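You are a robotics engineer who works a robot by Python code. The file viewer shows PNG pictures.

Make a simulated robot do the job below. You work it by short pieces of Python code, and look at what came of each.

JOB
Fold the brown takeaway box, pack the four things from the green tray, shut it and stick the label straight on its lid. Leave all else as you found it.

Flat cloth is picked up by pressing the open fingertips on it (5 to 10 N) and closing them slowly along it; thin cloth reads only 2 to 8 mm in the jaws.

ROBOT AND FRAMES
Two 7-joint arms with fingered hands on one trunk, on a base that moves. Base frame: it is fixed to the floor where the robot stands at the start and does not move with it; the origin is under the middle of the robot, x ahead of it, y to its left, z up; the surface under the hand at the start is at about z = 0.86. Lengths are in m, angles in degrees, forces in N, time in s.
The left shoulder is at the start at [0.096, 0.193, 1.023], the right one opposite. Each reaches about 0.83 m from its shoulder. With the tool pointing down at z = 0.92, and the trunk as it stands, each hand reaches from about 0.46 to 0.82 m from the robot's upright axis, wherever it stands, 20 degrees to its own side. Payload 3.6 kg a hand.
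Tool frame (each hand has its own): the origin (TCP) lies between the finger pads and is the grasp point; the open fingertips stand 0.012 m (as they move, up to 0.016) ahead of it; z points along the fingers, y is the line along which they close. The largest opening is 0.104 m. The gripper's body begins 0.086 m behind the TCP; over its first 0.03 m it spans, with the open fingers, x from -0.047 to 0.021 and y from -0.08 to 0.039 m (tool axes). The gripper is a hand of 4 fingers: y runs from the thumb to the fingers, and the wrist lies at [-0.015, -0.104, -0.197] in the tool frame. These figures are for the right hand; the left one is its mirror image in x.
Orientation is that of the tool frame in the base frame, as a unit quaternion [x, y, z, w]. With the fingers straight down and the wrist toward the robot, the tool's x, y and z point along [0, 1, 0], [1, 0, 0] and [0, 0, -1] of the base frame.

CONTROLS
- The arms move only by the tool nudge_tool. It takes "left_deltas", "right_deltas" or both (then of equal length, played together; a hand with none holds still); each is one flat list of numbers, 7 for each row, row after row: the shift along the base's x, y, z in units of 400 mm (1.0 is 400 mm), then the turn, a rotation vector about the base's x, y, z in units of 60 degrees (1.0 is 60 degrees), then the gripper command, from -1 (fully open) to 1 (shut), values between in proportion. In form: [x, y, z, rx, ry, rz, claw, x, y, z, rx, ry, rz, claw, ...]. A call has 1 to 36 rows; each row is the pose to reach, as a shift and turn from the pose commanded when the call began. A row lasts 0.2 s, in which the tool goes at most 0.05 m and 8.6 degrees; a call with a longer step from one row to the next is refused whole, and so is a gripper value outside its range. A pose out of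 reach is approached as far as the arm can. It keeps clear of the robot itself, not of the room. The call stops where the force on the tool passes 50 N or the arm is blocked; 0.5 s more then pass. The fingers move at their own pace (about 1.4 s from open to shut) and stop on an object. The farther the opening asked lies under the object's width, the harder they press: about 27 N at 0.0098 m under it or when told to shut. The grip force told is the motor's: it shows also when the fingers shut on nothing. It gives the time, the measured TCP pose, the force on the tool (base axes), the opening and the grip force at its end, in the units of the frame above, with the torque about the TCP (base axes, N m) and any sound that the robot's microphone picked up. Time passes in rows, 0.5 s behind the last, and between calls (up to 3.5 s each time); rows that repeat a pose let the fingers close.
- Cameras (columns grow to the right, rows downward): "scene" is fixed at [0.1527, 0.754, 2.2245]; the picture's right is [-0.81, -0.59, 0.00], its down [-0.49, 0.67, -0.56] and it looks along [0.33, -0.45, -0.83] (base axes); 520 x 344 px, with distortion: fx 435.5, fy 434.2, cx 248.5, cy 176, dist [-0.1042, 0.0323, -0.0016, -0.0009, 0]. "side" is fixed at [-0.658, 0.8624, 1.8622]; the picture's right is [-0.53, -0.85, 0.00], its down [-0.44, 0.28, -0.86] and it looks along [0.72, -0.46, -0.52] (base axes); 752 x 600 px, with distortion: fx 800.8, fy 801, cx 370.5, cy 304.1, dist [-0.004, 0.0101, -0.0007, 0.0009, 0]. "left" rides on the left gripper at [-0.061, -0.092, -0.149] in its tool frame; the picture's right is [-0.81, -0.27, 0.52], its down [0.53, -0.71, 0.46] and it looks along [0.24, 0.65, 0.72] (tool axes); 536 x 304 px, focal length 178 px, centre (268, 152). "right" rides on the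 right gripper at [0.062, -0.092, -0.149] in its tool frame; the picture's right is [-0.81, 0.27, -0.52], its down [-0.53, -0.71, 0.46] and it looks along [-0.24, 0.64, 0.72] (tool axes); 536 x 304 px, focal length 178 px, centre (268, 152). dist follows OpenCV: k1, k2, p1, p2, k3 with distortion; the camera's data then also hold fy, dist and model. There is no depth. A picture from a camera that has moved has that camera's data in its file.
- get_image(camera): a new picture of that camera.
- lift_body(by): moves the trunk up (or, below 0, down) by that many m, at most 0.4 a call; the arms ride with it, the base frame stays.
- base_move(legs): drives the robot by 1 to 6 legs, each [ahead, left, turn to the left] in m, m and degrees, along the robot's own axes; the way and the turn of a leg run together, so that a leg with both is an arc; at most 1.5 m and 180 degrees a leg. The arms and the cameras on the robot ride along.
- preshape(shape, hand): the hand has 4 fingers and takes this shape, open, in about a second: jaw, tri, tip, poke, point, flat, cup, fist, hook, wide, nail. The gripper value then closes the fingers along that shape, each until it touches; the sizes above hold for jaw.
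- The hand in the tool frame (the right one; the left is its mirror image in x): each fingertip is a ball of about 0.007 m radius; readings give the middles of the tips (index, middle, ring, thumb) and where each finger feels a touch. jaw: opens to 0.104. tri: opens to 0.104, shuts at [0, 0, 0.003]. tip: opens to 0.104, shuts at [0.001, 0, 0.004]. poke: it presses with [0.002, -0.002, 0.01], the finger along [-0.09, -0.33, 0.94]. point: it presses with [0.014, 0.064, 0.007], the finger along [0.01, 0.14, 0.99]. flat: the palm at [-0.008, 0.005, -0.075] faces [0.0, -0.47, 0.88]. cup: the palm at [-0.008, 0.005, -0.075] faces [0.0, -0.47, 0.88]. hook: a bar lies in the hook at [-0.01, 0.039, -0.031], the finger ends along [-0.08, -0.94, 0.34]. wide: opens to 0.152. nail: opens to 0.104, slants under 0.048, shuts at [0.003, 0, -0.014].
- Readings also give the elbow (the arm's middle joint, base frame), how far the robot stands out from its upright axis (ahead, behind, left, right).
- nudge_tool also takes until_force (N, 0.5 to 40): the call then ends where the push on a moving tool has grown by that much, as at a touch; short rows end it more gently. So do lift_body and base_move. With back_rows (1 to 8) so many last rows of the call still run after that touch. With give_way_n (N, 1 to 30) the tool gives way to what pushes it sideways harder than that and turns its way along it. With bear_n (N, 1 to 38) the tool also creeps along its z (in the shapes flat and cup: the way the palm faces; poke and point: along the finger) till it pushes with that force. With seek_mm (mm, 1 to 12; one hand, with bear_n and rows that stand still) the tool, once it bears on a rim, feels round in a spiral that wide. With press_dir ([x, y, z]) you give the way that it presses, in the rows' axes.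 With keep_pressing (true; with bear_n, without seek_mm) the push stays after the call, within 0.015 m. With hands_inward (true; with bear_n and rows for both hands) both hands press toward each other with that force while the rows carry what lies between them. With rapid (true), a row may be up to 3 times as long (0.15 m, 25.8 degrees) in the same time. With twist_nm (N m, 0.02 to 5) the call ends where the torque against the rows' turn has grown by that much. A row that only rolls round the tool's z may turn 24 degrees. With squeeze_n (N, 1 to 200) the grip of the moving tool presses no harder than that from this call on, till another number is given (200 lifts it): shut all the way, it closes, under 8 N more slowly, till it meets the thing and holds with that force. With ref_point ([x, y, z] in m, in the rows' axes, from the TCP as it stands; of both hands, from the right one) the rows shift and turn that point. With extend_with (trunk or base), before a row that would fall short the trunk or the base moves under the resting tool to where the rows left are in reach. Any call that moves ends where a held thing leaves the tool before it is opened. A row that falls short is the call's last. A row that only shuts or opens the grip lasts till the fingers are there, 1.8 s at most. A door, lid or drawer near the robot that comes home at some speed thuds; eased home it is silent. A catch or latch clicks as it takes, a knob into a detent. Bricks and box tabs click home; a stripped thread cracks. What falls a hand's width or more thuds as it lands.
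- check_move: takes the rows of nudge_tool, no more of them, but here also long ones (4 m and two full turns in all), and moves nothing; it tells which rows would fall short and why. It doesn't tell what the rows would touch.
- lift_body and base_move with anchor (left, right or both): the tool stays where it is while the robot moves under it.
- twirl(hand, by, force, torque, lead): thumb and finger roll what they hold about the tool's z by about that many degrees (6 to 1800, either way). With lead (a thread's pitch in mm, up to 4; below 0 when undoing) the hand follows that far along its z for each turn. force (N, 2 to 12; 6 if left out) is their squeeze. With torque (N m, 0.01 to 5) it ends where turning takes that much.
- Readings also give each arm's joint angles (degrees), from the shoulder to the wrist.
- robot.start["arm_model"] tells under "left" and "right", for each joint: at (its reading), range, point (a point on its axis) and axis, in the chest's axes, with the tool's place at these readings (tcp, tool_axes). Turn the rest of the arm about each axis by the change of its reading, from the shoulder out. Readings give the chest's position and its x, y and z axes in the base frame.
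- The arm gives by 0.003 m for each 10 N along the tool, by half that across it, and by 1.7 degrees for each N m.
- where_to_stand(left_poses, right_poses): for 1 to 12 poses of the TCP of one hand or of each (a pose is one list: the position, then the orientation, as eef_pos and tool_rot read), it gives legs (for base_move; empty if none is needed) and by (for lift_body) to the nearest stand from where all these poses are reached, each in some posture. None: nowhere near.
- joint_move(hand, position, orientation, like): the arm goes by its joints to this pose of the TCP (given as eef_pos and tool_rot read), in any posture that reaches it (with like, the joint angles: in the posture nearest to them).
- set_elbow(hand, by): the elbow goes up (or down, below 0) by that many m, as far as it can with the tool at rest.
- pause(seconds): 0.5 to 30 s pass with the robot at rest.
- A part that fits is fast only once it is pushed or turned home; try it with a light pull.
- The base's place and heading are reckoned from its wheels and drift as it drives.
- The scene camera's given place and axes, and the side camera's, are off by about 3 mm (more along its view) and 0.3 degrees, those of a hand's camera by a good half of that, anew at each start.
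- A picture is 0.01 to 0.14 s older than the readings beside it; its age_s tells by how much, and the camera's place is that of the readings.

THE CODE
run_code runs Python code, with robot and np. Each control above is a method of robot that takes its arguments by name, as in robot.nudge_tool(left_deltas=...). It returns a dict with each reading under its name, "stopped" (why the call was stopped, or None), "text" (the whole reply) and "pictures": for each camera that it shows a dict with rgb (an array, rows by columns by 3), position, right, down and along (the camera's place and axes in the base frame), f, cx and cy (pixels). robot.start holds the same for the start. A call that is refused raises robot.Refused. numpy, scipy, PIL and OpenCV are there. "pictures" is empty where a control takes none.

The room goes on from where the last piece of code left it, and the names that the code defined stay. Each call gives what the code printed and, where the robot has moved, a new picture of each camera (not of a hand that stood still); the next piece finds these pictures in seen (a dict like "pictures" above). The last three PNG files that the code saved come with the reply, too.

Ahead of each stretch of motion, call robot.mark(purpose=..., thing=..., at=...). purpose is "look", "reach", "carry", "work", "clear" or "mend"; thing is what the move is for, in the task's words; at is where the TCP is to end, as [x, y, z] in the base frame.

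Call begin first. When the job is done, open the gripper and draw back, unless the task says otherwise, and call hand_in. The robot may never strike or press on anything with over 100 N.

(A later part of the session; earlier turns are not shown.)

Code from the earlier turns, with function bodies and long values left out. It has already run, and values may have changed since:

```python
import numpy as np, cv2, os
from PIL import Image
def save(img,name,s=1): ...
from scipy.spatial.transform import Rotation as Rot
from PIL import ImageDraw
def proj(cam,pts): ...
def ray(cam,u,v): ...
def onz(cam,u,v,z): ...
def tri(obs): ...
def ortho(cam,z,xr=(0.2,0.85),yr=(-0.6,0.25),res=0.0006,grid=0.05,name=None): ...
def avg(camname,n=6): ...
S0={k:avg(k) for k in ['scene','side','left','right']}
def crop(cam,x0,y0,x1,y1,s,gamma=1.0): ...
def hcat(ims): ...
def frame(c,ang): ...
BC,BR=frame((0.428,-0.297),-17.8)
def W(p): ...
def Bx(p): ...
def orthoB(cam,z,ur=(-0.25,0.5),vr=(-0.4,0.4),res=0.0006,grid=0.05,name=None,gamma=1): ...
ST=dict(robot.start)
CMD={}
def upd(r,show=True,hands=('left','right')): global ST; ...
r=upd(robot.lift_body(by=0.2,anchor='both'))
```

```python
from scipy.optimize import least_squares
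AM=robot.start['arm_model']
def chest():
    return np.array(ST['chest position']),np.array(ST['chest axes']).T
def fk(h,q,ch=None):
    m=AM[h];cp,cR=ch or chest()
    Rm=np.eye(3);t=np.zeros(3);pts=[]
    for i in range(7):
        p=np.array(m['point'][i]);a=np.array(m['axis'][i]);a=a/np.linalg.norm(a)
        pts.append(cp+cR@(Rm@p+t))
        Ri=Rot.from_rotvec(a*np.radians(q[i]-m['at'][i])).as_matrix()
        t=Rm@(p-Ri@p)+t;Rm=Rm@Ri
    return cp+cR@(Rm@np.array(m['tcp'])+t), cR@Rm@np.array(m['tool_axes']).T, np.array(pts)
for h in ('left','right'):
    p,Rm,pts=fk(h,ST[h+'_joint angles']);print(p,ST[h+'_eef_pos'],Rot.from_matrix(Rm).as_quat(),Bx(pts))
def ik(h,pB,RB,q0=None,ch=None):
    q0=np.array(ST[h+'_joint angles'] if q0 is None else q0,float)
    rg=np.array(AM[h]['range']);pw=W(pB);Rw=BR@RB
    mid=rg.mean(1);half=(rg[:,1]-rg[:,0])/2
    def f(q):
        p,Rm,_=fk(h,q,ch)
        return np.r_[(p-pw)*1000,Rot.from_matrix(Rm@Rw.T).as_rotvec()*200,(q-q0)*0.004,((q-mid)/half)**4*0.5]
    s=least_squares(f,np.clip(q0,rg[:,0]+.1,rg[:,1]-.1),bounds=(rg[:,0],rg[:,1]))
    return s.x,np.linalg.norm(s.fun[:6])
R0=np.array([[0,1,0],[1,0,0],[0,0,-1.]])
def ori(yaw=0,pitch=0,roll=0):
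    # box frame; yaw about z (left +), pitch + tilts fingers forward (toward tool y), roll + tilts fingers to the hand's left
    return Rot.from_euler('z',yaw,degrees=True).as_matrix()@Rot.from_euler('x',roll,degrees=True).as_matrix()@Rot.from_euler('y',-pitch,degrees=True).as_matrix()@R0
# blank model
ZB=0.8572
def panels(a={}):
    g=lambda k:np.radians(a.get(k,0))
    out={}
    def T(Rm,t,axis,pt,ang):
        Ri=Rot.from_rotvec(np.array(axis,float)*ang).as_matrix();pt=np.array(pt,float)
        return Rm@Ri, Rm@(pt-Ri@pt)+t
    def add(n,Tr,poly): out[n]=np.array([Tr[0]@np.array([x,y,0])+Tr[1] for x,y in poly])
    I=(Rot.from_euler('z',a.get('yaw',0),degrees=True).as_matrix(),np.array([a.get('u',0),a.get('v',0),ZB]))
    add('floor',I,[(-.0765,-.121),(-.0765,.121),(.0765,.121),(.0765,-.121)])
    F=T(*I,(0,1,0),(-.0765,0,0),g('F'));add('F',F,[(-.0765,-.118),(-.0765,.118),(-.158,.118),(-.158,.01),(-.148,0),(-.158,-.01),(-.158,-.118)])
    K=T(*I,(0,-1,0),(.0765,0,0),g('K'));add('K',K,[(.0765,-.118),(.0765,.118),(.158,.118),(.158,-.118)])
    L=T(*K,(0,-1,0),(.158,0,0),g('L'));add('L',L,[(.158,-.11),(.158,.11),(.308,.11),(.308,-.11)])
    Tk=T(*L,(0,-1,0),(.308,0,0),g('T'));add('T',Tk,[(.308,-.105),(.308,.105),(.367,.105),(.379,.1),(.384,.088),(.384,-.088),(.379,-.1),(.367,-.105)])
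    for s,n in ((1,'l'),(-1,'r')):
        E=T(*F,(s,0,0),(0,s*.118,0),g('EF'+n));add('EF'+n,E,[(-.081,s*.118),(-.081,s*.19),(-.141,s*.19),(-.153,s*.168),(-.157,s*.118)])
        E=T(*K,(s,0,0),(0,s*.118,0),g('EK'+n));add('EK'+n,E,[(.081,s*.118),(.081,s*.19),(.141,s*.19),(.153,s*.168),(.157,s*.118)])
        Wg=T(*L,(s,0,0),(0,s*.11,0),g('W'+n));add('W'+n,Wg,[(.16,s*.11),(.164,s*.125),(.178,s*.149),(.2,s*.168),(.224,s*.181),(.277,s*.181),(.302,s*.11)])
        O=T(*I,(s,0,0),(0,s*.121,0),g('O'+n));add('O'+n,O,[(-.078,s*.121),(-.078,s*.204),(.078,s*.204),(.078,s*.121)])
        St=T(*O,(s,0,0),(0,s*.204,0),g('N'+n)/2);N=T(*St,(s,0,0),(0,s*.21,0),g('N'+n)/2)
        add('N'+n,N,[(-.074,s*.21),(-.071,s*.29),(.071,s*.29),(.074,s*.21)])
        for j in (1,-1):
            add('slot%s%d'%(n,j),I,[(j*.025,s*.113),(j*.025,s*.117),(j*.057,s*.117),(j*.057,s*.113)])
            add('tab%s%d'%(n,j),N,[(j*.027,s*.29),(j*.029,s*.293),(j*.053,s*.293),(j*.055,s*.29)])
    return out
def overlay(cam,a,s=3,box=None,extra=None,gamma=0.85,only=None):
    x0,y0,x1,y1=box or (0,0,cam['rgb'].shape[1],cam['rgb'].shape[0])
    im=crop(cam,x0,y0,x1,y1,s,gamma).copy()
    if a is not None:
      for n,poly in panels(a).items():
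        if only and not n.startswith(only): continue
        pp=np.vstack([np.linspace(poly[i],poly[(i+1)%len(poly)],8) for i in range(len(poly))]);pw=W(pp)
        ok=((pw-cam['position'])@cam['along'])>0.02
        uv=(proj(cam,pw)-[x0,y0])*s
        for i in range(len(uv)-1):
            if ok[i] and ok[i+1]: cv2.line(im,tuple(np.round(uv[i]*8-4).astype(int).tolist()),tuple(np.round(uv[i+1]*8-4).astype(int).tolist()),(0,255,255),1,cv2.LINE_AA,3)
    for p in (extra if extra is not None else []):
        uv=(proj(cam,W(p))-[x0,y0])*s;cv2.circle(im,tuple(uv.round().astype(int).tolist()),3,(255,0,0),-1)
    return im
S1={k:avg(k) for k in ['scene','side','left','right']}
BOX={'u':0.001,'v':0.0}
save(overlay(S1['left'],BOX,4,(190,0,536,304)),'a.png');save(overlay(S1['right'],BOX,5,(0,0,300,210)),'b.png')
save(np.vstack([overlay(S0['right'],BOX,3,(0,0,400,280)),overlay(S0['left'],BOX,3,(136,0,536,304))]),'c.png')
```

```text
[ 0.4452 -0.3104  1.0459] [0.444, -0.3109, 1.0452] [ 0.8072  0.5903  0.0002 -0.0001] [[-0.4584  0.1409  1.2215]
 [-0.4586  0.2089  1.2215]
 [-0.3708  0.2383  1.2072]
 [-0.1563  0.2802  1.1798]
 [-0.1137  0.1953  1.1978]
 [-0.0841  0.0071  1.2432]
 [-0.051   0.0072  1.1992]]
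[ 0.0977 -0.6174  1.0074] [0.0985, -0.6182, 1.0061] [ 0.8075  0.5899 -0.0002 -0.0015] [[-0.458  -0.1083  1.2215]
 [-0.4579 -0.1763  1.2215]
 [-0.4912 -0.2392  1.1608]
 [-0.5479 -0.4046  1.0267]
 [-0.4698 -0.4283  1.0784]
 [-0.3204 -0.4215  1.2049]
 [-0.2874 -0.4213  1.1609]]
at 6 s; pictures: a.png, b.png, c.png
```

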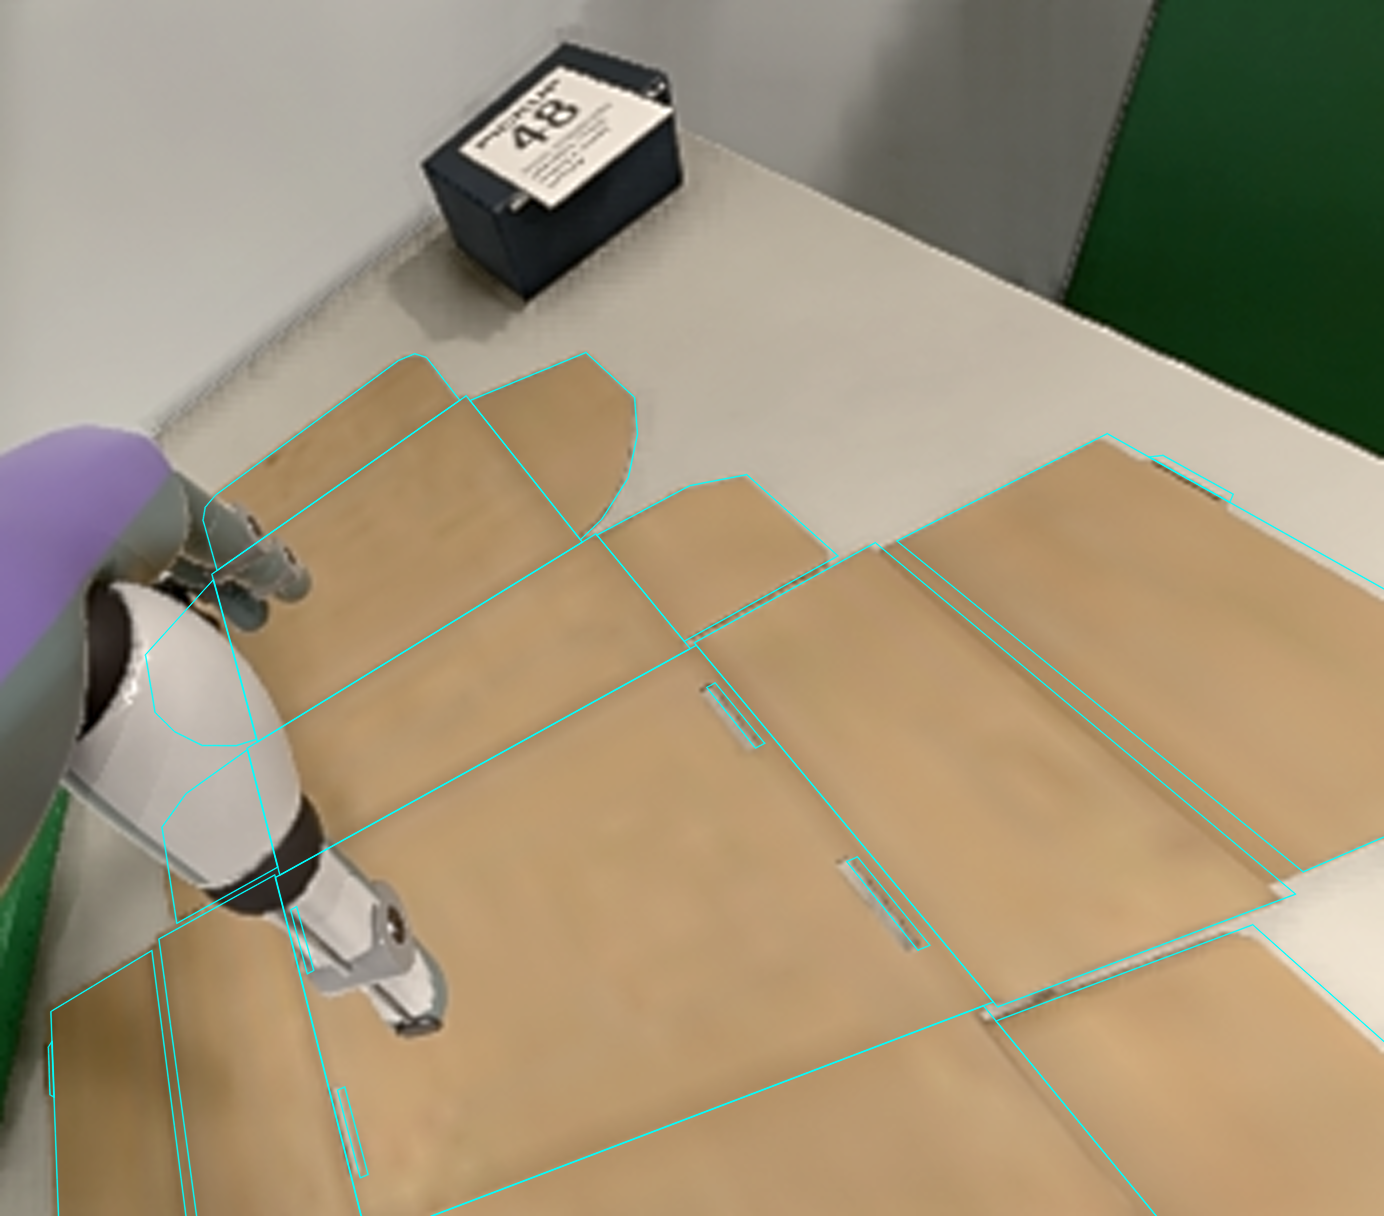

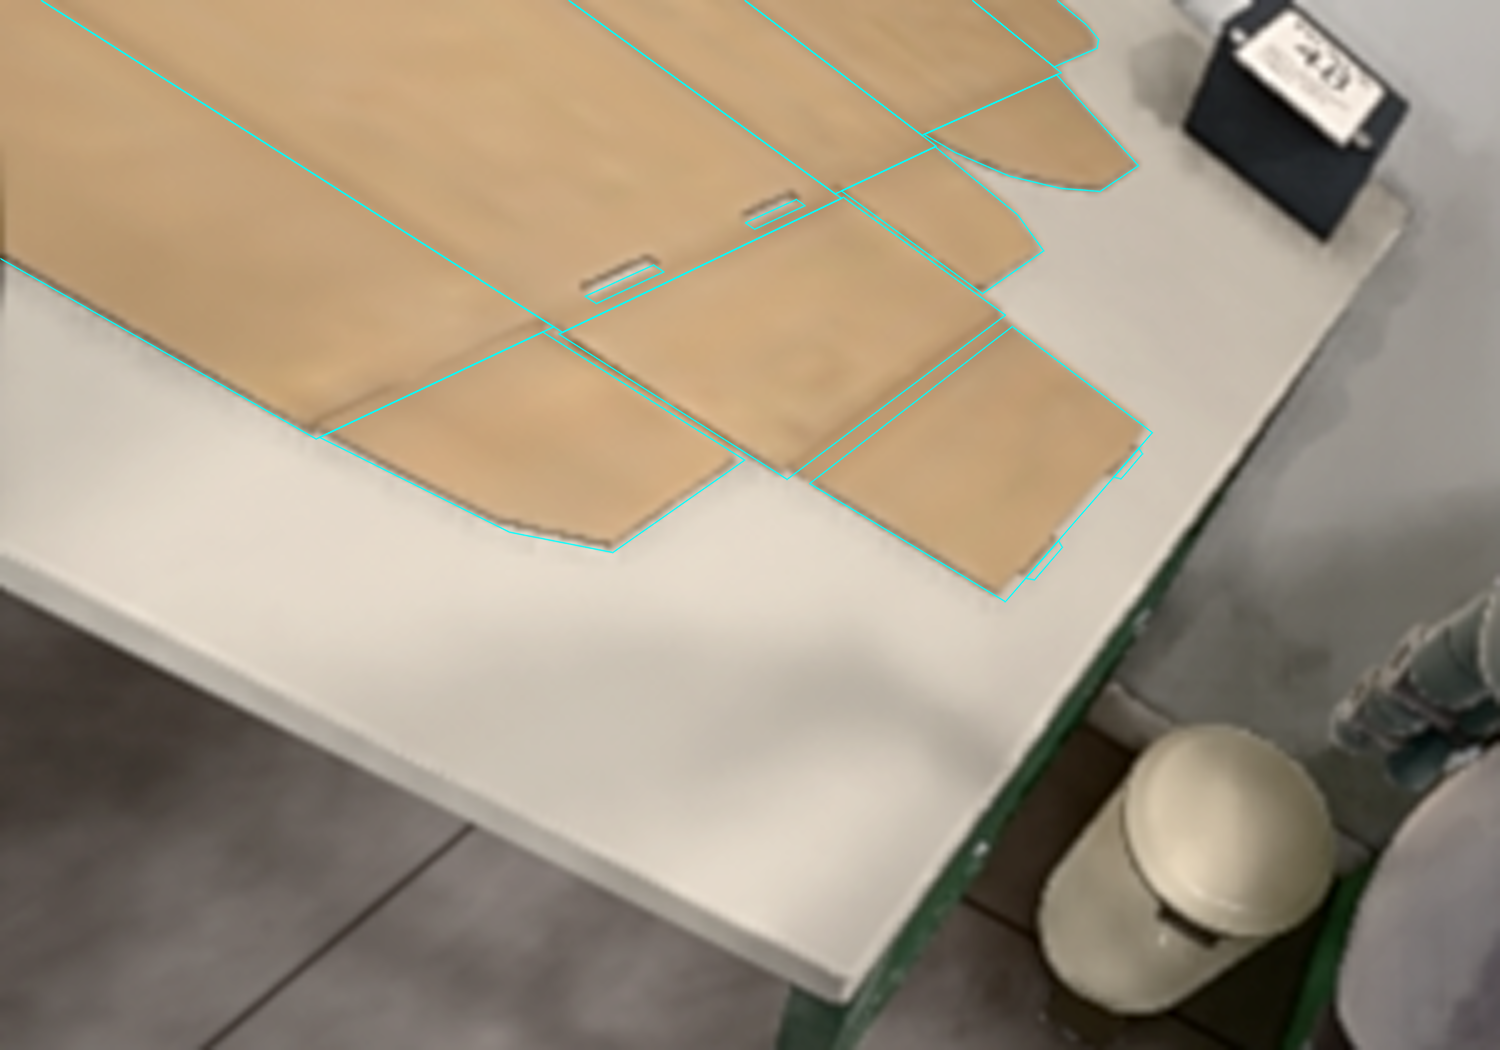

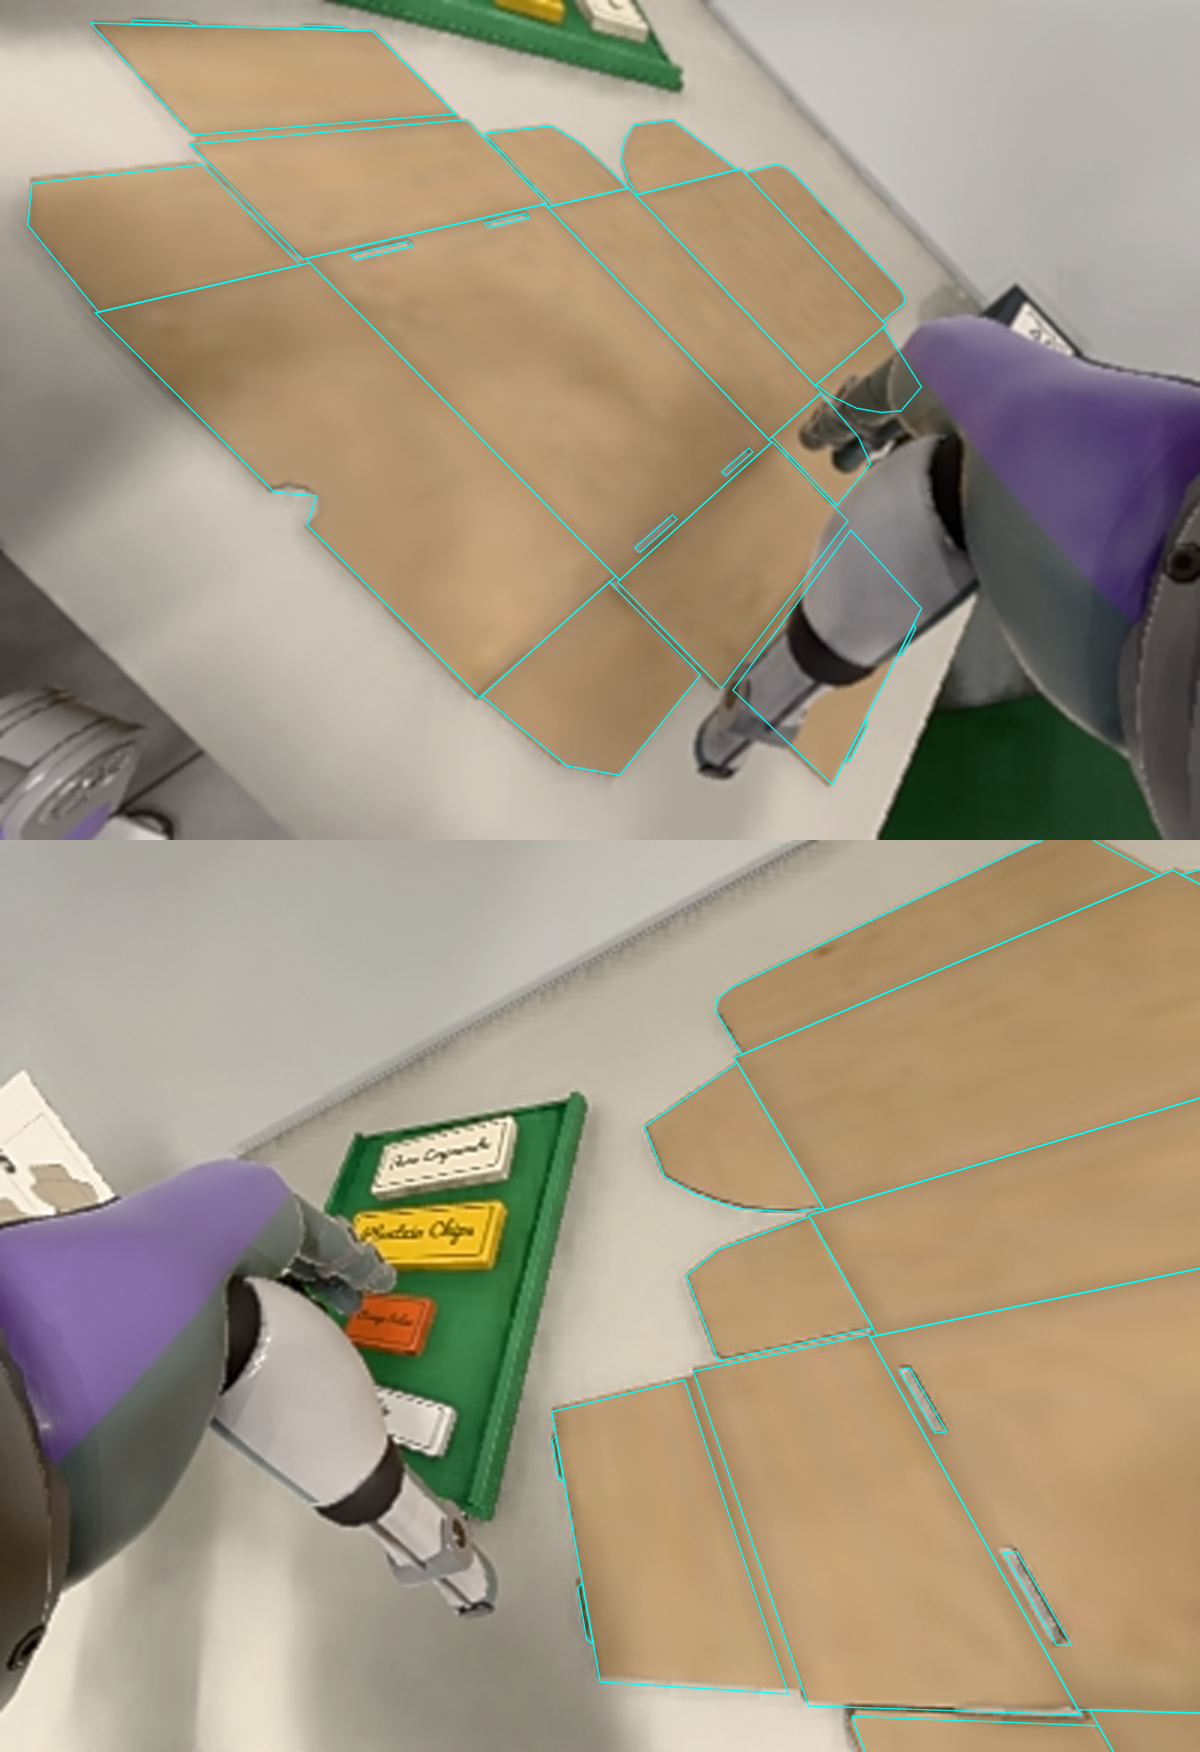

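```python
BOX={'u':0.001,'v':0.002}
GR={'left':-1.0,'right':-1.0}
def meas(h):
    return Bx(ST[h+'_eef_pos']),BR.T@Rot.from_quat(ST[h+'_tool_rot']).as_matrix()
def cur(h):
    p,Rm=meas(h)
    if h in CMD:
        pc,Rc=CMD[h]
        if np.linalg.norm(pc-p)<0.004 and Rot.from_matrix(Rc@Rm.T).magnitude()<np.radians(2.5): return pc.copy(),Rc.copy()
    return p,Rm
def gw(w,full=0.104): return float(np.clip(1-2*w/full,-1,1))
def slerp(Ra,Rb,t): return Rot.from_rotvec(Rot.from_matrix(Rb@Ra.T).as_rotvec()*t).as_matrix()@Ra
def path(h,wps,step=0.035,rstep=7.5,start=None):
    # wps: list of (pos|None, R|None, grip|None[, step]) in box frame -> list of poses
    p,Rm,g=start or (*cur(h),GR[h]);out=[]
    for w in wps:
        p1=p if w[0] is None else np.array(w[0],float);R1=Rm if w[1] is None else w[1];g1=g if len(w)<3 or w[2] is None else w[2]
        st=w[3] if len(w)>3 else step
        n=int(max(1,np.ceil(np.linalg.norm(p1-p)/st-1e-6),np.ceil(np.degrees(Rot.from_matrix(R1@Rm.T).magnitude())/rstep-1e-6)))
        for i in range(1,n+1):
            t=i/n;out.append((p+(p1-p)*t,slerp(Rm,R1,t),g+(g1-g)*t))
        p,Rm,g=p1,R1,g1
    return out
def stretch(h,poses,n):
    if len(poses)>=n: return poses
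    al=[(*cur(h),GR[h])]+poses;out=[]
    for i in range(1,n+1):
        s=i*len(poses)/n;k=min(int(s),len(poses)-1);t=s-k;a,b=al[k],al[k+1]
        out.append((a[0]+(b[0]-a[0])*t,slerp(a[1],b[1],t),a[2]+(b[2]-a[2])*t))
    return out
def rows(h,poses):
    p0,Rs=cur(h);o=[]
    for p,Rm,g in poses:
        o+=list(BR@(p-p0)/0.4)+list(BR@Rot.from_matrix(Rm@Rs.T).as_rotvec()/np.radians(60))+[float(np.clip(g,-1,1))]
    return [float(x) for x in o]
def go(left=None,right=None,show=True,**kw):
    d={h:v for h,v in (('left',left),('right',right)) if v}
    n=max(len(v) for v in d.values());d={h:stretch(h,v,n) for h,v in d.items()}
    if 'press_dir' in kw: kw['press_dir']=[float(x) for x in BR@np.array(kw['press_dir'],float)]
    for i in range(0,n,36):
        r=robot.nudge_tool(**{h+'_deltas':rows(h,v[i:i+36]) for h,v in d.items()},**kw)
        upd(r,show,hands=tuple(d))
        for h,v in d.items():
            last=v[min(i+35,n-1)];GR[h]=last[2]
            if r['stopped'] or 'bear_n' in kw or 'give_way_n' in kw: CMD.pop(h,None)
            else: CMD[h]=(last[0].copy(),last[1].copy())
        if r['stopped']: break
    return r
def chk(left=None,right=None):
    d={h:v for h,v in (('left',left),('right',right)) if v}
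    n=max(len(v) for v in d.values());d={h:stretch(h,v,n) for h,v in d.items()}
    if n>36:
        idx=np.linspace(0,n-1,36).round().astype(int);d={h:[v[i] for i in idx] for h,v in d.items()}
    r=robot.check_move(**{h+'_deltas':rows(h,v) for h,v in d.items()});print(r['text']);return r
def mark(purpose,thing,p): robot.mark(purpose=purpose,thing=thing,at=[round(float(x),3) for x in W(p)])
def tips(h):
    p,Rm=meas(h);return p+np.array(ST[h+'_fingertips'])@Rm.T
for yaw in (-45,-60,-75,-90):
    print('L',yaw,ik('left',[0.0,0.085,0.868],ori(yaw)))
for pit in (0,15,30,45):
    print('R',pit,ik('right',[-0.14,-0.05,0.87],ori(0,pit)),ik('right',[0.0,-0.05,0.94],ori(0,pit)))
print('R side',ik('right',[0.0,-0.27,0.87],ori(90,15)),ik('right',[0.35,-0.09,0.87],ori(90,15)),ik('right',[0.35,-0.09,0.87],ori(60,15)))
print('L side',ik('left',[0.0,0.27,0.87],ori(-90,15)))
chk(left=path('left',[([0,0.085,0.89],ori(-70))]),right=path('right',[([-0.145,-0.05,0.89],ori(0,10))]))
```

```text
L -45 (array([ 84.8032,  42.235 , -80.9015, 101.0349,  56.949 , -48.1619,  17.7665]), np.float64(0.0008018117705749242))
L -60 (array([ 80.0943,  40.3824, -72.1232,  95.1254,  71.8478, -51.1153, -11.306 ]), np.float64(0.0011523465794530396))
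L -75 (array([ 75.5769,  35.8435, -62.0155,  87.8197,  81.0947, -61.0106, -36.2786]), np.float64(0.0012484720632961535))
L -90 (array([ 75.6548,  30.9   , -57.6138,  79.4174,  87.0159, -71.2382, -55.9889]), np.float64(0.0013052949539006558))
R 0 (array([ 18.5517,   3.1392, -27.6923, 134.6577, -15.9471, -95.3424,  21.801 ]), np.float64(0.001909705870920962)) (array([  51.7705,    7.8346,  -27.8679,  113.0751,    2.919 , -101.9903,   29.4186]), np.float64(0.0019013730690561122))
R 15 (array([  5.9021,   4.6994, -29.5027, 137.1429, -27.2872, -72.2851,  24.5149]), np.float64(0.0017042912144092136)) (array([ 38.9742,   4.3065, -25.5181, 121.1246, -11.6284, -86.4379,  24.107 ]), np.float64(0.0012582590522968627))
R 30 (array([ -7.1177,   1.7908, -26.7425, 134.0964, -40.7718, -43.7276,  30.0683]), np.float64(0.001680151157787647)) (array([ 27.2791,   3.4792, -25.3692, 124.0882, -23.2408, -65.1374,  25.4187]), np.float64(0.0012550576191889362))
R 45 (array([-20.0711, -19.1451, -12.473 , 126.2097,   6.974 ,  -3.1533, -29.6747]), np.float64(0.004829024885037139)) (array([ 16.2753,  -0.7409, -21.9751, 121.5001, -36.9295, -38.7485,  30.0869]), np.float64(0.0019752585634296186))
R side (array([  64.472 ,   35.0882,  -14.2749,   51.9624,   87.3437, -100.2299,  -95.0553]), np.float64(0.0032463710813302135)) (array([  92.8192,    3.627 ,  -13.0186,   11.1064,   65.0951,  -53.1999, -103.3857]), np.float64(169.77285604761144)) (array([ 91.1209,   2.5243, -13.0848,  11.1138,  66.0351, -38.5078, -83.3984]), np.float64(125.25025152256138))
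L side (array([ 67.049 ,  41.6971, -35.4149,  58.4217, 104.5119, -87.8419, -91.0413]), np.float64(0.0018341397340242997))
right hand would fall short: row 2, 3, 4, 5, 6, 7, 8, 9, 10, 11 (row 2: joint 4 at its end (1 is at the shoulder); short by 0.012 m and 0.0 degrees; another posture of the arm reaches the last pose; with extend_with the robot looks for a place from which the rows are in reach)
left fingertips at the last pose, as now bent (base frame): [[0.451, -0.274, 0.888], [0.468, -0.274, 0.887], [0.485, -0.274, 0.891], [0.453, -0.157, 0.889]]
right fingertips at the last pose, as now bent (base frame): [[0.331, -0.311, 0.899], [0.327, -0.328, 0.898], [0.321, -0.344, 0.902], [0.219, -0.282, 0.88]]
at 6 s; pictures: scene, side
```

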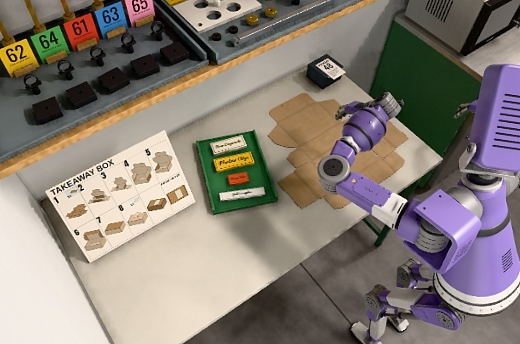

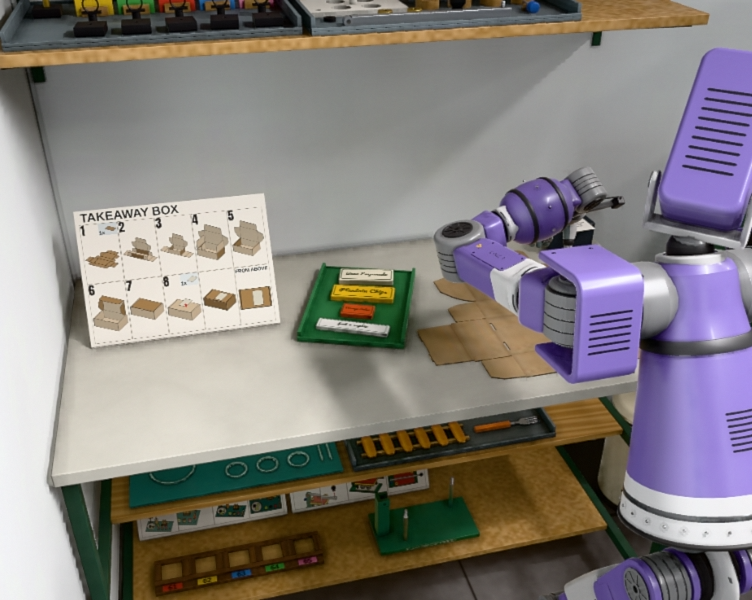

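```python
GR['right']=-1
pr=path('right',[([-0.13,-0.30,0.95],ori(0,3),gw(0.08)),([-0.10,-0.17,0.91],ori(0,7),gw(0.05)),([-0.14,-0.05,0.885],ori(0,10),gw(0.036))])
pl=path('left',[([0.0,0.085,0.885],ori(-70))])
r=chk(left=pl,right=pr)
```

```text
every row is in reach
left fingertips at the last pose, as now bent (base frame): [[0.451, -0.274, 0.883], [0.468, -0.274, 0.882], [0.485, -0.274, 0.886], [0.453, -0.157, 0.884]]
right fingertips at the last pose, as now bent (base frame): [[0.336, -0.313, 0.894], [0.332, -0.329, 0.893], [0.326, -0.345, 0.897], [0.224, -0.283, 0.875]]
at 6 s; pictures: scene, side
```

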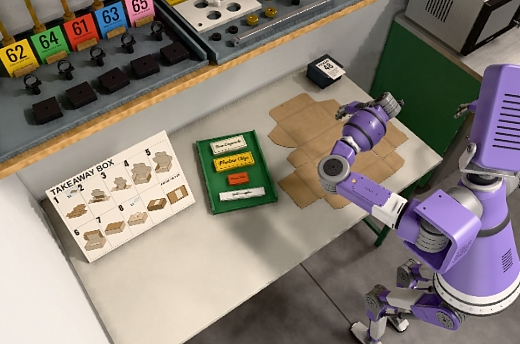

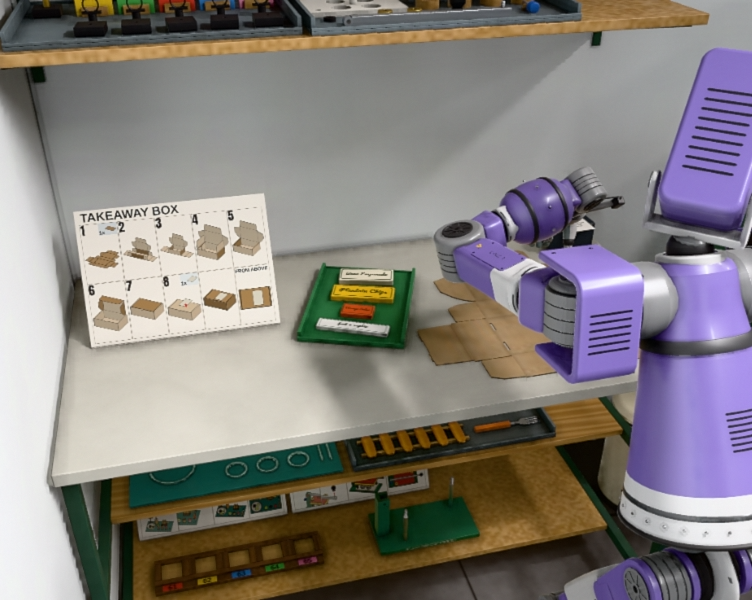

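```python
mark('reach','takeaway box front wall',[-0.14,-0.05,0.885])
upd(robot.preshape(shape='nail',hand='right'),hands=('right',))
print(ST['right_fingertips'])
pr=path('right',[([-0.13,-0.30,0.95],ori(0,3),gw(0.08)),([-0.10,-0.17,0.91],ori(0,7),gw(0.05)),([-0.14,-0.05,0.885],ori(0,10),gw(0.036))])
pl=path('left',[([0.0,0.085,0.88],ori(-70))])
r=go(left=pl,right=pr)
print(ST['right_fingertips'],tips('right'),tips('left'))
```

```text
t 6.7 stopped: None
  right B [-0.2164 -0.406   1.007 ] y [1. 0. 0.] z [ 0.  0. -1.] F_B [0.1 0.1 0.1] w 0.1032 gf 0.1 q [-5.6, 42.2, 59.5, 135.7, 68.1, -93.4, 2.0]
[[0.0009, 0.0583, 0.0033], [-0.0088, -0.0042, -0.0462], [-0.0242, -0.0062, -0.0529], [0.0, -0.0596, 0.0021]]
t 9.9 stopped: None
  left B [-0.0014  0.0844  0.8786] y [ 0.34 -0.94  0.  ] z [ 0.  0. -1.] F_B [-0.1 -0.7  0.1] w 0.1037 gf 0.1 q [87.5, 40.5, -79.3, 91.9, 85.8, -49.9, -25.9]
  right B [-0.1399 -0.0498  0.8877] y [ 0.98 -0.    0.17] z [ 0.17 -0.   -0.98] F_B [ 0.1 -0.3  0.3] w 0.0352 gf 0.0 q [22.1, 17.6, -39.7, 139.2, -18.8, -91.5, 38.9]
  > left joints allow a turn about the tool's z of: [140.0, -190.0]
  > right joints allow a turn about the tool's z of: [50.0, -320.0]
[[0.0017, 0.0243, -0.0128], [-0.0088, -0.0042, -0.0464], [-0.0255, -0.0071, -0.0551], [0.0008, -0.026, -0.015]] [[-0.1181 -0.0481  0.9045]
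 [-0.152  -0.0586  0.9327]
 [-0.1564 -0.0753  0.9408]
 [-0.1681 -0.049   0.898 ]] [[ 0.0131  0.0279  0.8753]
 [ 0.0285  0.033   0.8752]
 [ 0.0457  0.0371  0.8786]
 [-0.0212  0.1403  0.8773]]
at 10 s; pictures: scene, right, left, side
```

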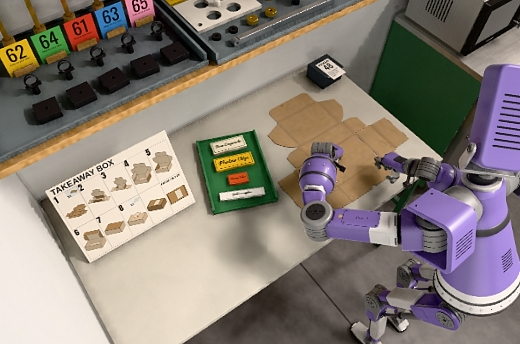

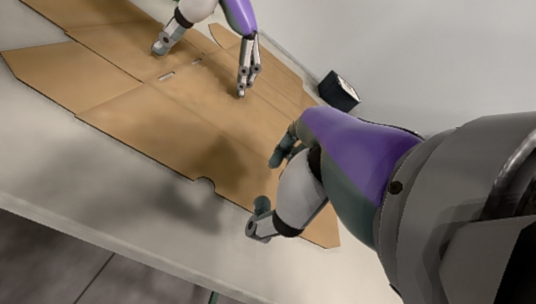

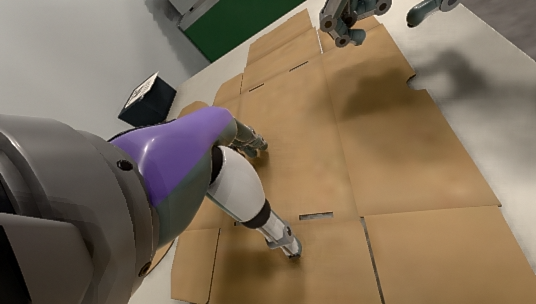

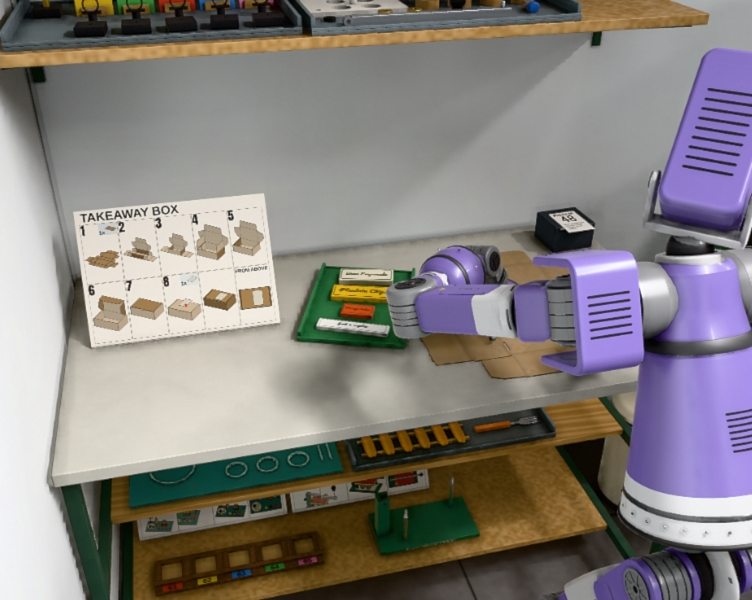

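```python
S2={k:avg(k) for k in ['left','right']}
save(overlay(S2['right'],BOX,8,(190,120,350,260),extra=tips('right'),gamma=0.6),'a.png')
save(overlay(S2['left'],BOX,8,(310,0,480,110),extra=tips('right'),gamma=0.6),'b.png')
print(Bx(S2['right']['position']),Bx(S2['left']['position']))
```

```text
[-0.2564  0.0109  1.0182] [-0.0909  0.151   1.0294]
at 10 s; pictures: a.png, b.png
```

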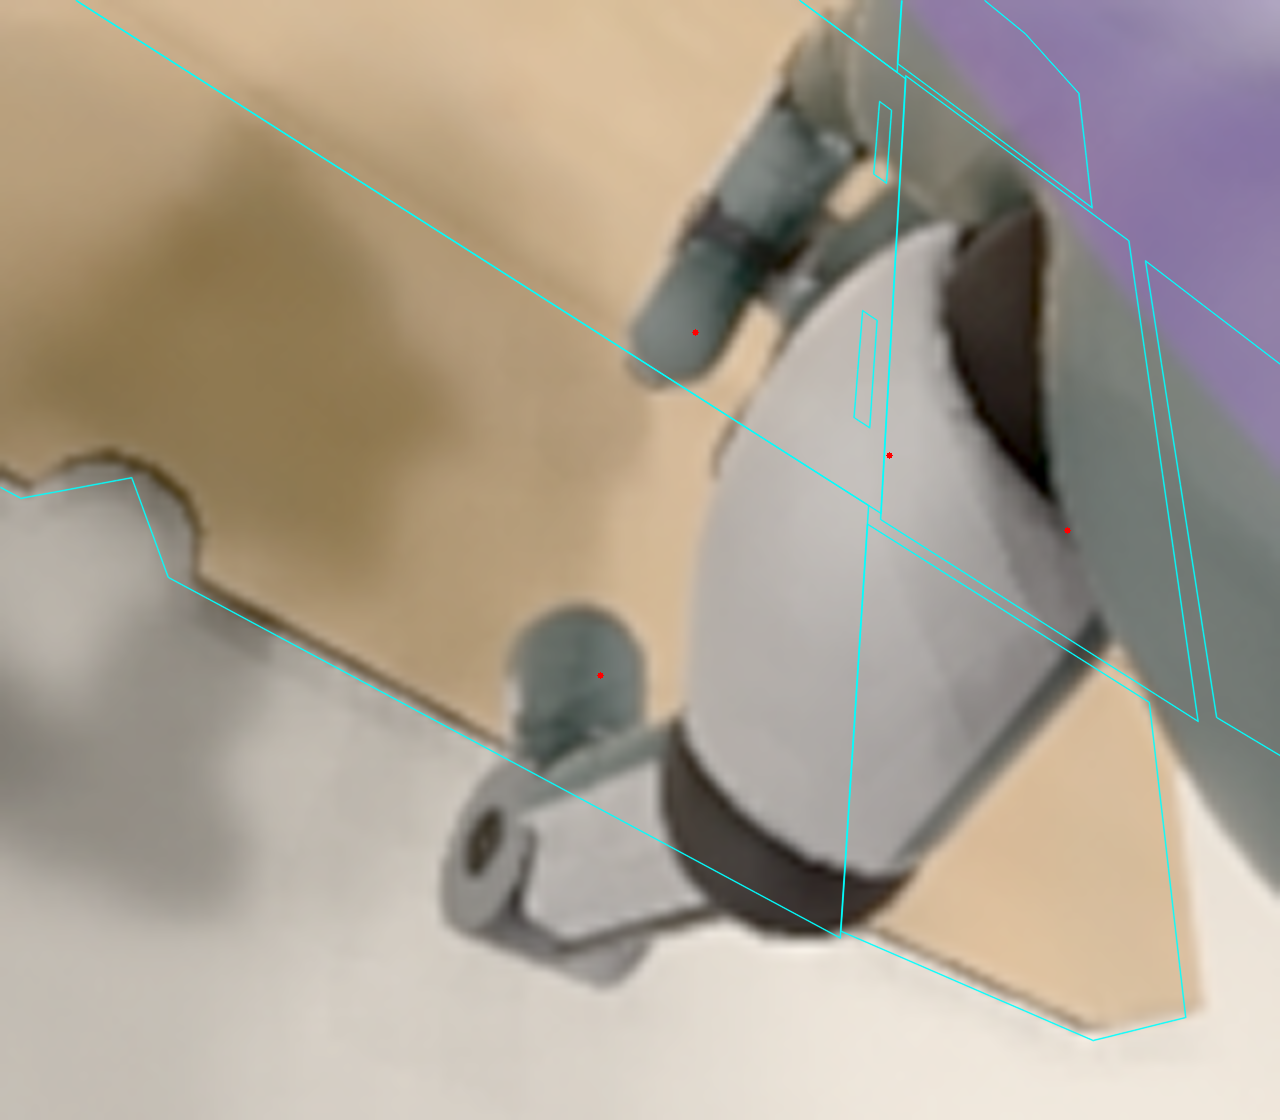

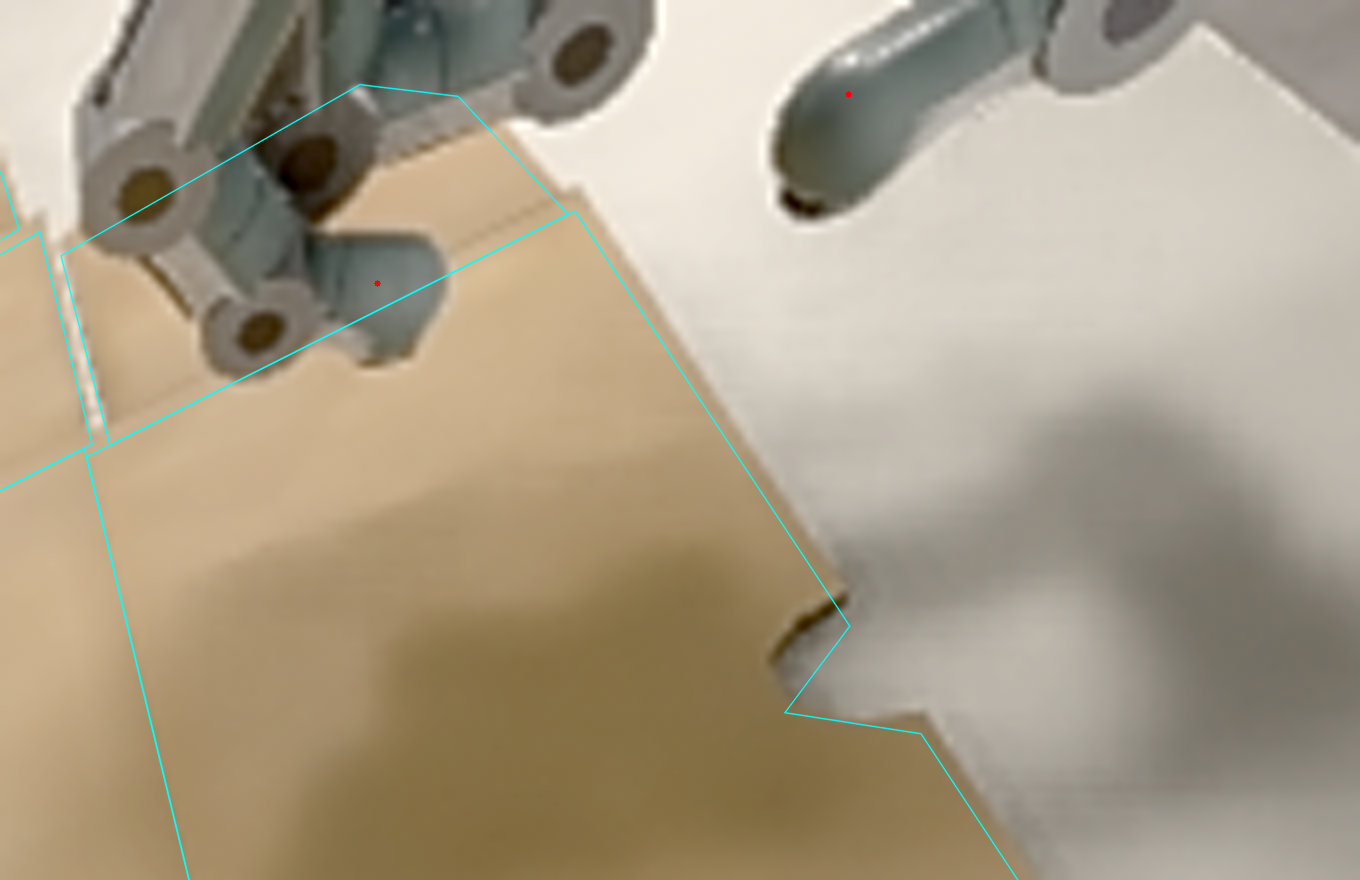

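```python
p,e=tri([(S2['right'],190+540/8,120+875/8),(S2['left'],310+1150/8,5/8)]);print('IP',Bx(p),e)
p,e=tri([(S2['right'],190+577/8,120+668/8),(S2['left'],310+840/8,130/8)]);print('ball',Bx(p),e)
p,e=tri([(S2['right'],190+197/8,120+578/8),(S2['left'],310+848/8,594/8)]);print('notch',Bx(p),e)
p,e=tri([(S2['right'],190+30/8,120+487/8),(S2['left'],310+925/8,712/8)]);print('notch',Bx(p),e)
mark('work','takeaway box floor',[0,0.085,0.868])
r=go(left=path('left',[([0,0.085,0.860],None,None,0.005)]),until_force=8)
print(tips('left'),ST['left_fingertips']);print(r['text'])
```

```text
IP [-0.1922 -0.0462  0.8957] [array([-3.2,  1.2]), array([-2.5, -1.8])]
ball [-0.1668 -0.0473  0.8954] [array([-0.1,  0. ]), array([-0. , -0.1])]
notch [-0.1573 -0.0106  0.8603] [array([-0.2,  0.1]), array([-0.2, -0.2])]
notch [-0.1571  0.0118  0.8605] [array([ 0.1, -0. ]), array([ 0., -0.])]
t 11.2 stopped: stopped in row 4 (left hand): the force on the tool changed by as much as was asked; the commanded pose now lies on the row's line, as far along as the tool got
  left B [-0.0005  0.0818  0.8734] y [ 0.34 -0.94  0.01] z [ 0.   -0.01 -1.  ] F_B [0.3 0.5 2.4] w 0.1039 gf 0.1 q [87.7, 40.4, -80.5, 91.3, 86.6, -48.3, -26.6]
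  > left_touch: [-, [0.0097, 0.0618, 0.0121], -, -]
  > left joints allow a turn about the tool's z of: [140.0, -190.0]
  > stopped in row 4 (left hand): the force on the tool changed by as much as was asked; the commanded pose now lies on the row's line, as far along as the tool got
[[ 0.0141  0.0252  0.8708]
 [ 0.0294  0.0304  0.8707]
 [ 0.0467  0.0345  0.8741]
 [-0.0204  0.1376  0.8714]] [[-0.0057, 0.0581, 0.0033], [0.0105, 0.0585, 0.0034], [0.0281, 0.0606, 0.0], [0.0005, -0.0593, 0.0013]]
time_s: 11.2
left_eef_pos: [0.4525, -0.219, 0.8734]
left_tool_rot: [1.0, 0.02, -0.001, 0.006]
left_wrist_force: [0.4, 0.4, 2.4]
left_ft_torque: [-0.14, -0.05, 0.03]
left_grip_width: 0.1039
left_gripper_force: 0.1
left_shape: jaw
left_fingertips: [[-0.0057, 0.0581, 0.0033], [0.0105, 0.0585, 0.0034], [0.0281, 0.0606, 0.0], [0.0005, -0.0593, 0.0013]]
left_touch: [-, [0.0097, 0.0618, 0.0121], -, -]
left_joint angles: [87.7, 40.4, -80.5, 91.3, 86.6, -48.3, -26.6]
left_elbow: [0.3306, 0.1438, 1.114]
right_eef_pos: [0.2793, -0.3017, 0.8877]
right_tool_rot: [0.805, 0.587, 0.051, 0.07]
right_wrist_force: [-0.4, 0.3, 0.1]
right_ft_torque: [0.01, -0.02, -0.03]
right_grip_width: 0.0361
right_gripper_force: 0.0
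right_shape: nail
right_fingertips: [[0.0017, 0.0243, -0.0128], [-0.0088, -0.0042, -0.0464], [-0.0255, -0.0071, -0.0551], [0.0008, -0.026, -0.015]]
right_joint angles: [22.1, 17.7, -39.6, 139.3, -18.6, -91.5, 38.9]
right_elbow: [-0.0697, -0.405, 0.9188]
left joints allow a turn about the tool's z of: [140.0, -190.0]
trunk travel left (down, up): [-0.45, 0.086]
robot x, y, heading: [-0.0589, -0.1234, -17.9]
stands out: [0.573, 0.26, 0.444, 0.343]
chest position: [-0.021, -0.1356, 1.2289]
chest axes: [[0.8756, -0.2794, -0.3941], [0.304, 0.9527, -0.0001], [0.3754, -0.1197, 0.9191]]
stopped in row 4 (left hand): the force on the tool changed by as much as was asked; the commanded pose now lies on the row's line, as far along as the tool got
at 11 s; pictures: scene, left, side
```

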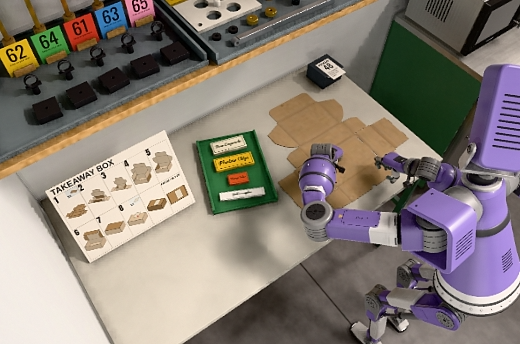

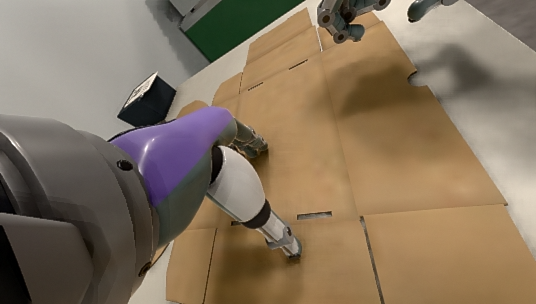

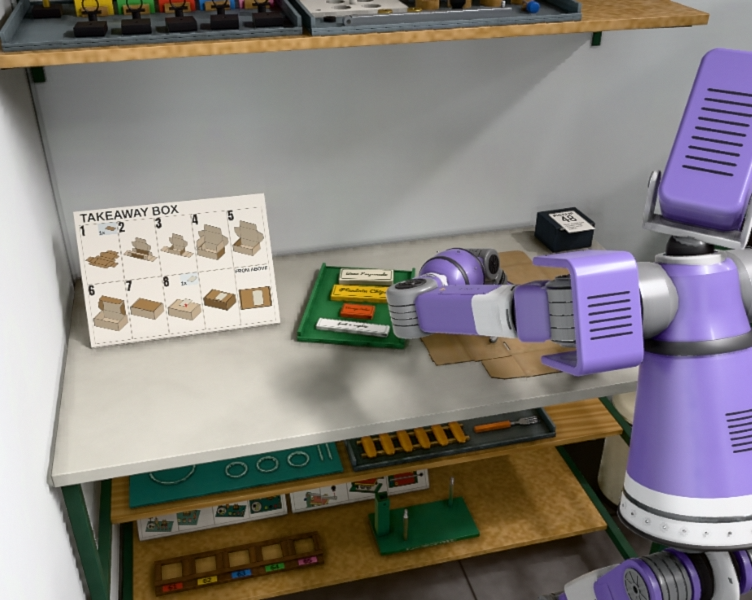

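```python
ZB=0.8605
r=go(left=path('left',[(None,None,None)]*3),bear_n=10,keep_pressing=True)
def tcp_for(h,pt,Rm,i=3): return np.array(pt,float)-Rm@np.array(ST[h+'_fingertips'][i])
Rm=ori(0,4)
p=tcp_for('right',[-0.174,-0.05,0.877],Rm)
mark('reach','takeaway box front wall',p-[0,0,0.008])
r=go(right=path('right',[(p,Rm,None,0.012)]))
r=go(right=path('right',[(p-[0,0,0.014],Rm,None,0.002)]),until_force=2.5)
print(tips('right'),ST['right_fingertips'],ST['right_ft_torque'])
S2={k:avg(k) for k in ['left','right']}
save(overlay(S2['right'],BOX,8,(190,120,350,260),extra=tips('right'),gamma=0.6),'a.png')
save(overlay(S2['left'],BOX,8,(310,0,480,110),extra=tips('right'),gamma=0.6),'b.png')
```

```text
t 12.1 stopped: None
  left B [-0.0006  0.0824  0.8735] y [ 0.34 -0.94  0.02] z [ 0.01 -0.01 -1.  ] F_B [-1.8  0.4  9.3] w 0.1034 gf 0.0 q [87.4, 40.4, -80.5, 91.2, 86.3, -47.8, -26.9]
  > left_mean force: [-0.59, 1.58, 6.01]
  > left_still pressing with: 10
  > left_touch: [-, [0.0088, 0.0619, 0.0109], -, -]
  > right_mean force: [0.31, -0.04, 0.12]
  > left joints allow a turn about the tool's z of: [140.0, -190.0]
t 12.9 stopped: None
  right B [-0.1475 -0.0503  0.8669] y [ 1.   -0.    0.07] z [ 0.07  0.   -1.  ] F_B [-0.3 -0.5 -0.2] w 0.0361 gf 0.0 q [21.9, 16.8, -37.9, 136.7, -14.2, -93.3, 38.2]
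  > left_still pressing with: 10
  > left_touch: [-, [0.0089, 0.0614, 0.0111], -, [-0.0005, -0.0594, 0.0086]]
  > right joints allow a turn about the tool's z of: [50.0, -280.0]
t 14.9 stopped: stopped in row 7 (right hand): the force on the tool changed by as much as was asked; the commanded pose now lies on the row's line, as far along as the tool got
  right B [-0.1475 -0.0521  0.8538] y [1.   0.   0.07] z [ 0.07  0.   -1.  ] F_B [ 0.8 -0.8  0.1] w 0.0362 gf 0.2 q [20.7, 17.5, -37.7, 135.3, -14.5, -90.6, 38.9]
  > left_still pressing with: 10
  > left_touch: [-, [0.0095, 0.0628, 0.0111], -, [0.0, -0.0601, 0.009]]
  > right joints allow a turn about the tool's z of: [40.0, -300.0]
  > stopped in row 7 (right hand): the force on the tool changed by as much as was asked; the commanded pose now lies on the row's line, as far along as the tool got
[[-0.1243 -0.0504  0.8684]
 [-0.1551 -0.061   0.8997]
 [-0.1587 -0.0778  0.9081]
 [-0.1742 -0.0501  0.8666]] [[0.0017, 0.0243, -0.0128], [-0.0088, -0.0042, -0.0464], [-0.0255, -0.0071, -0.0551], [0.0021, -0.0256, -0.0147]] [0.03, 0.01, -0.02]
at 15 s; pictures: scene, right, side, a.png, b.png
```

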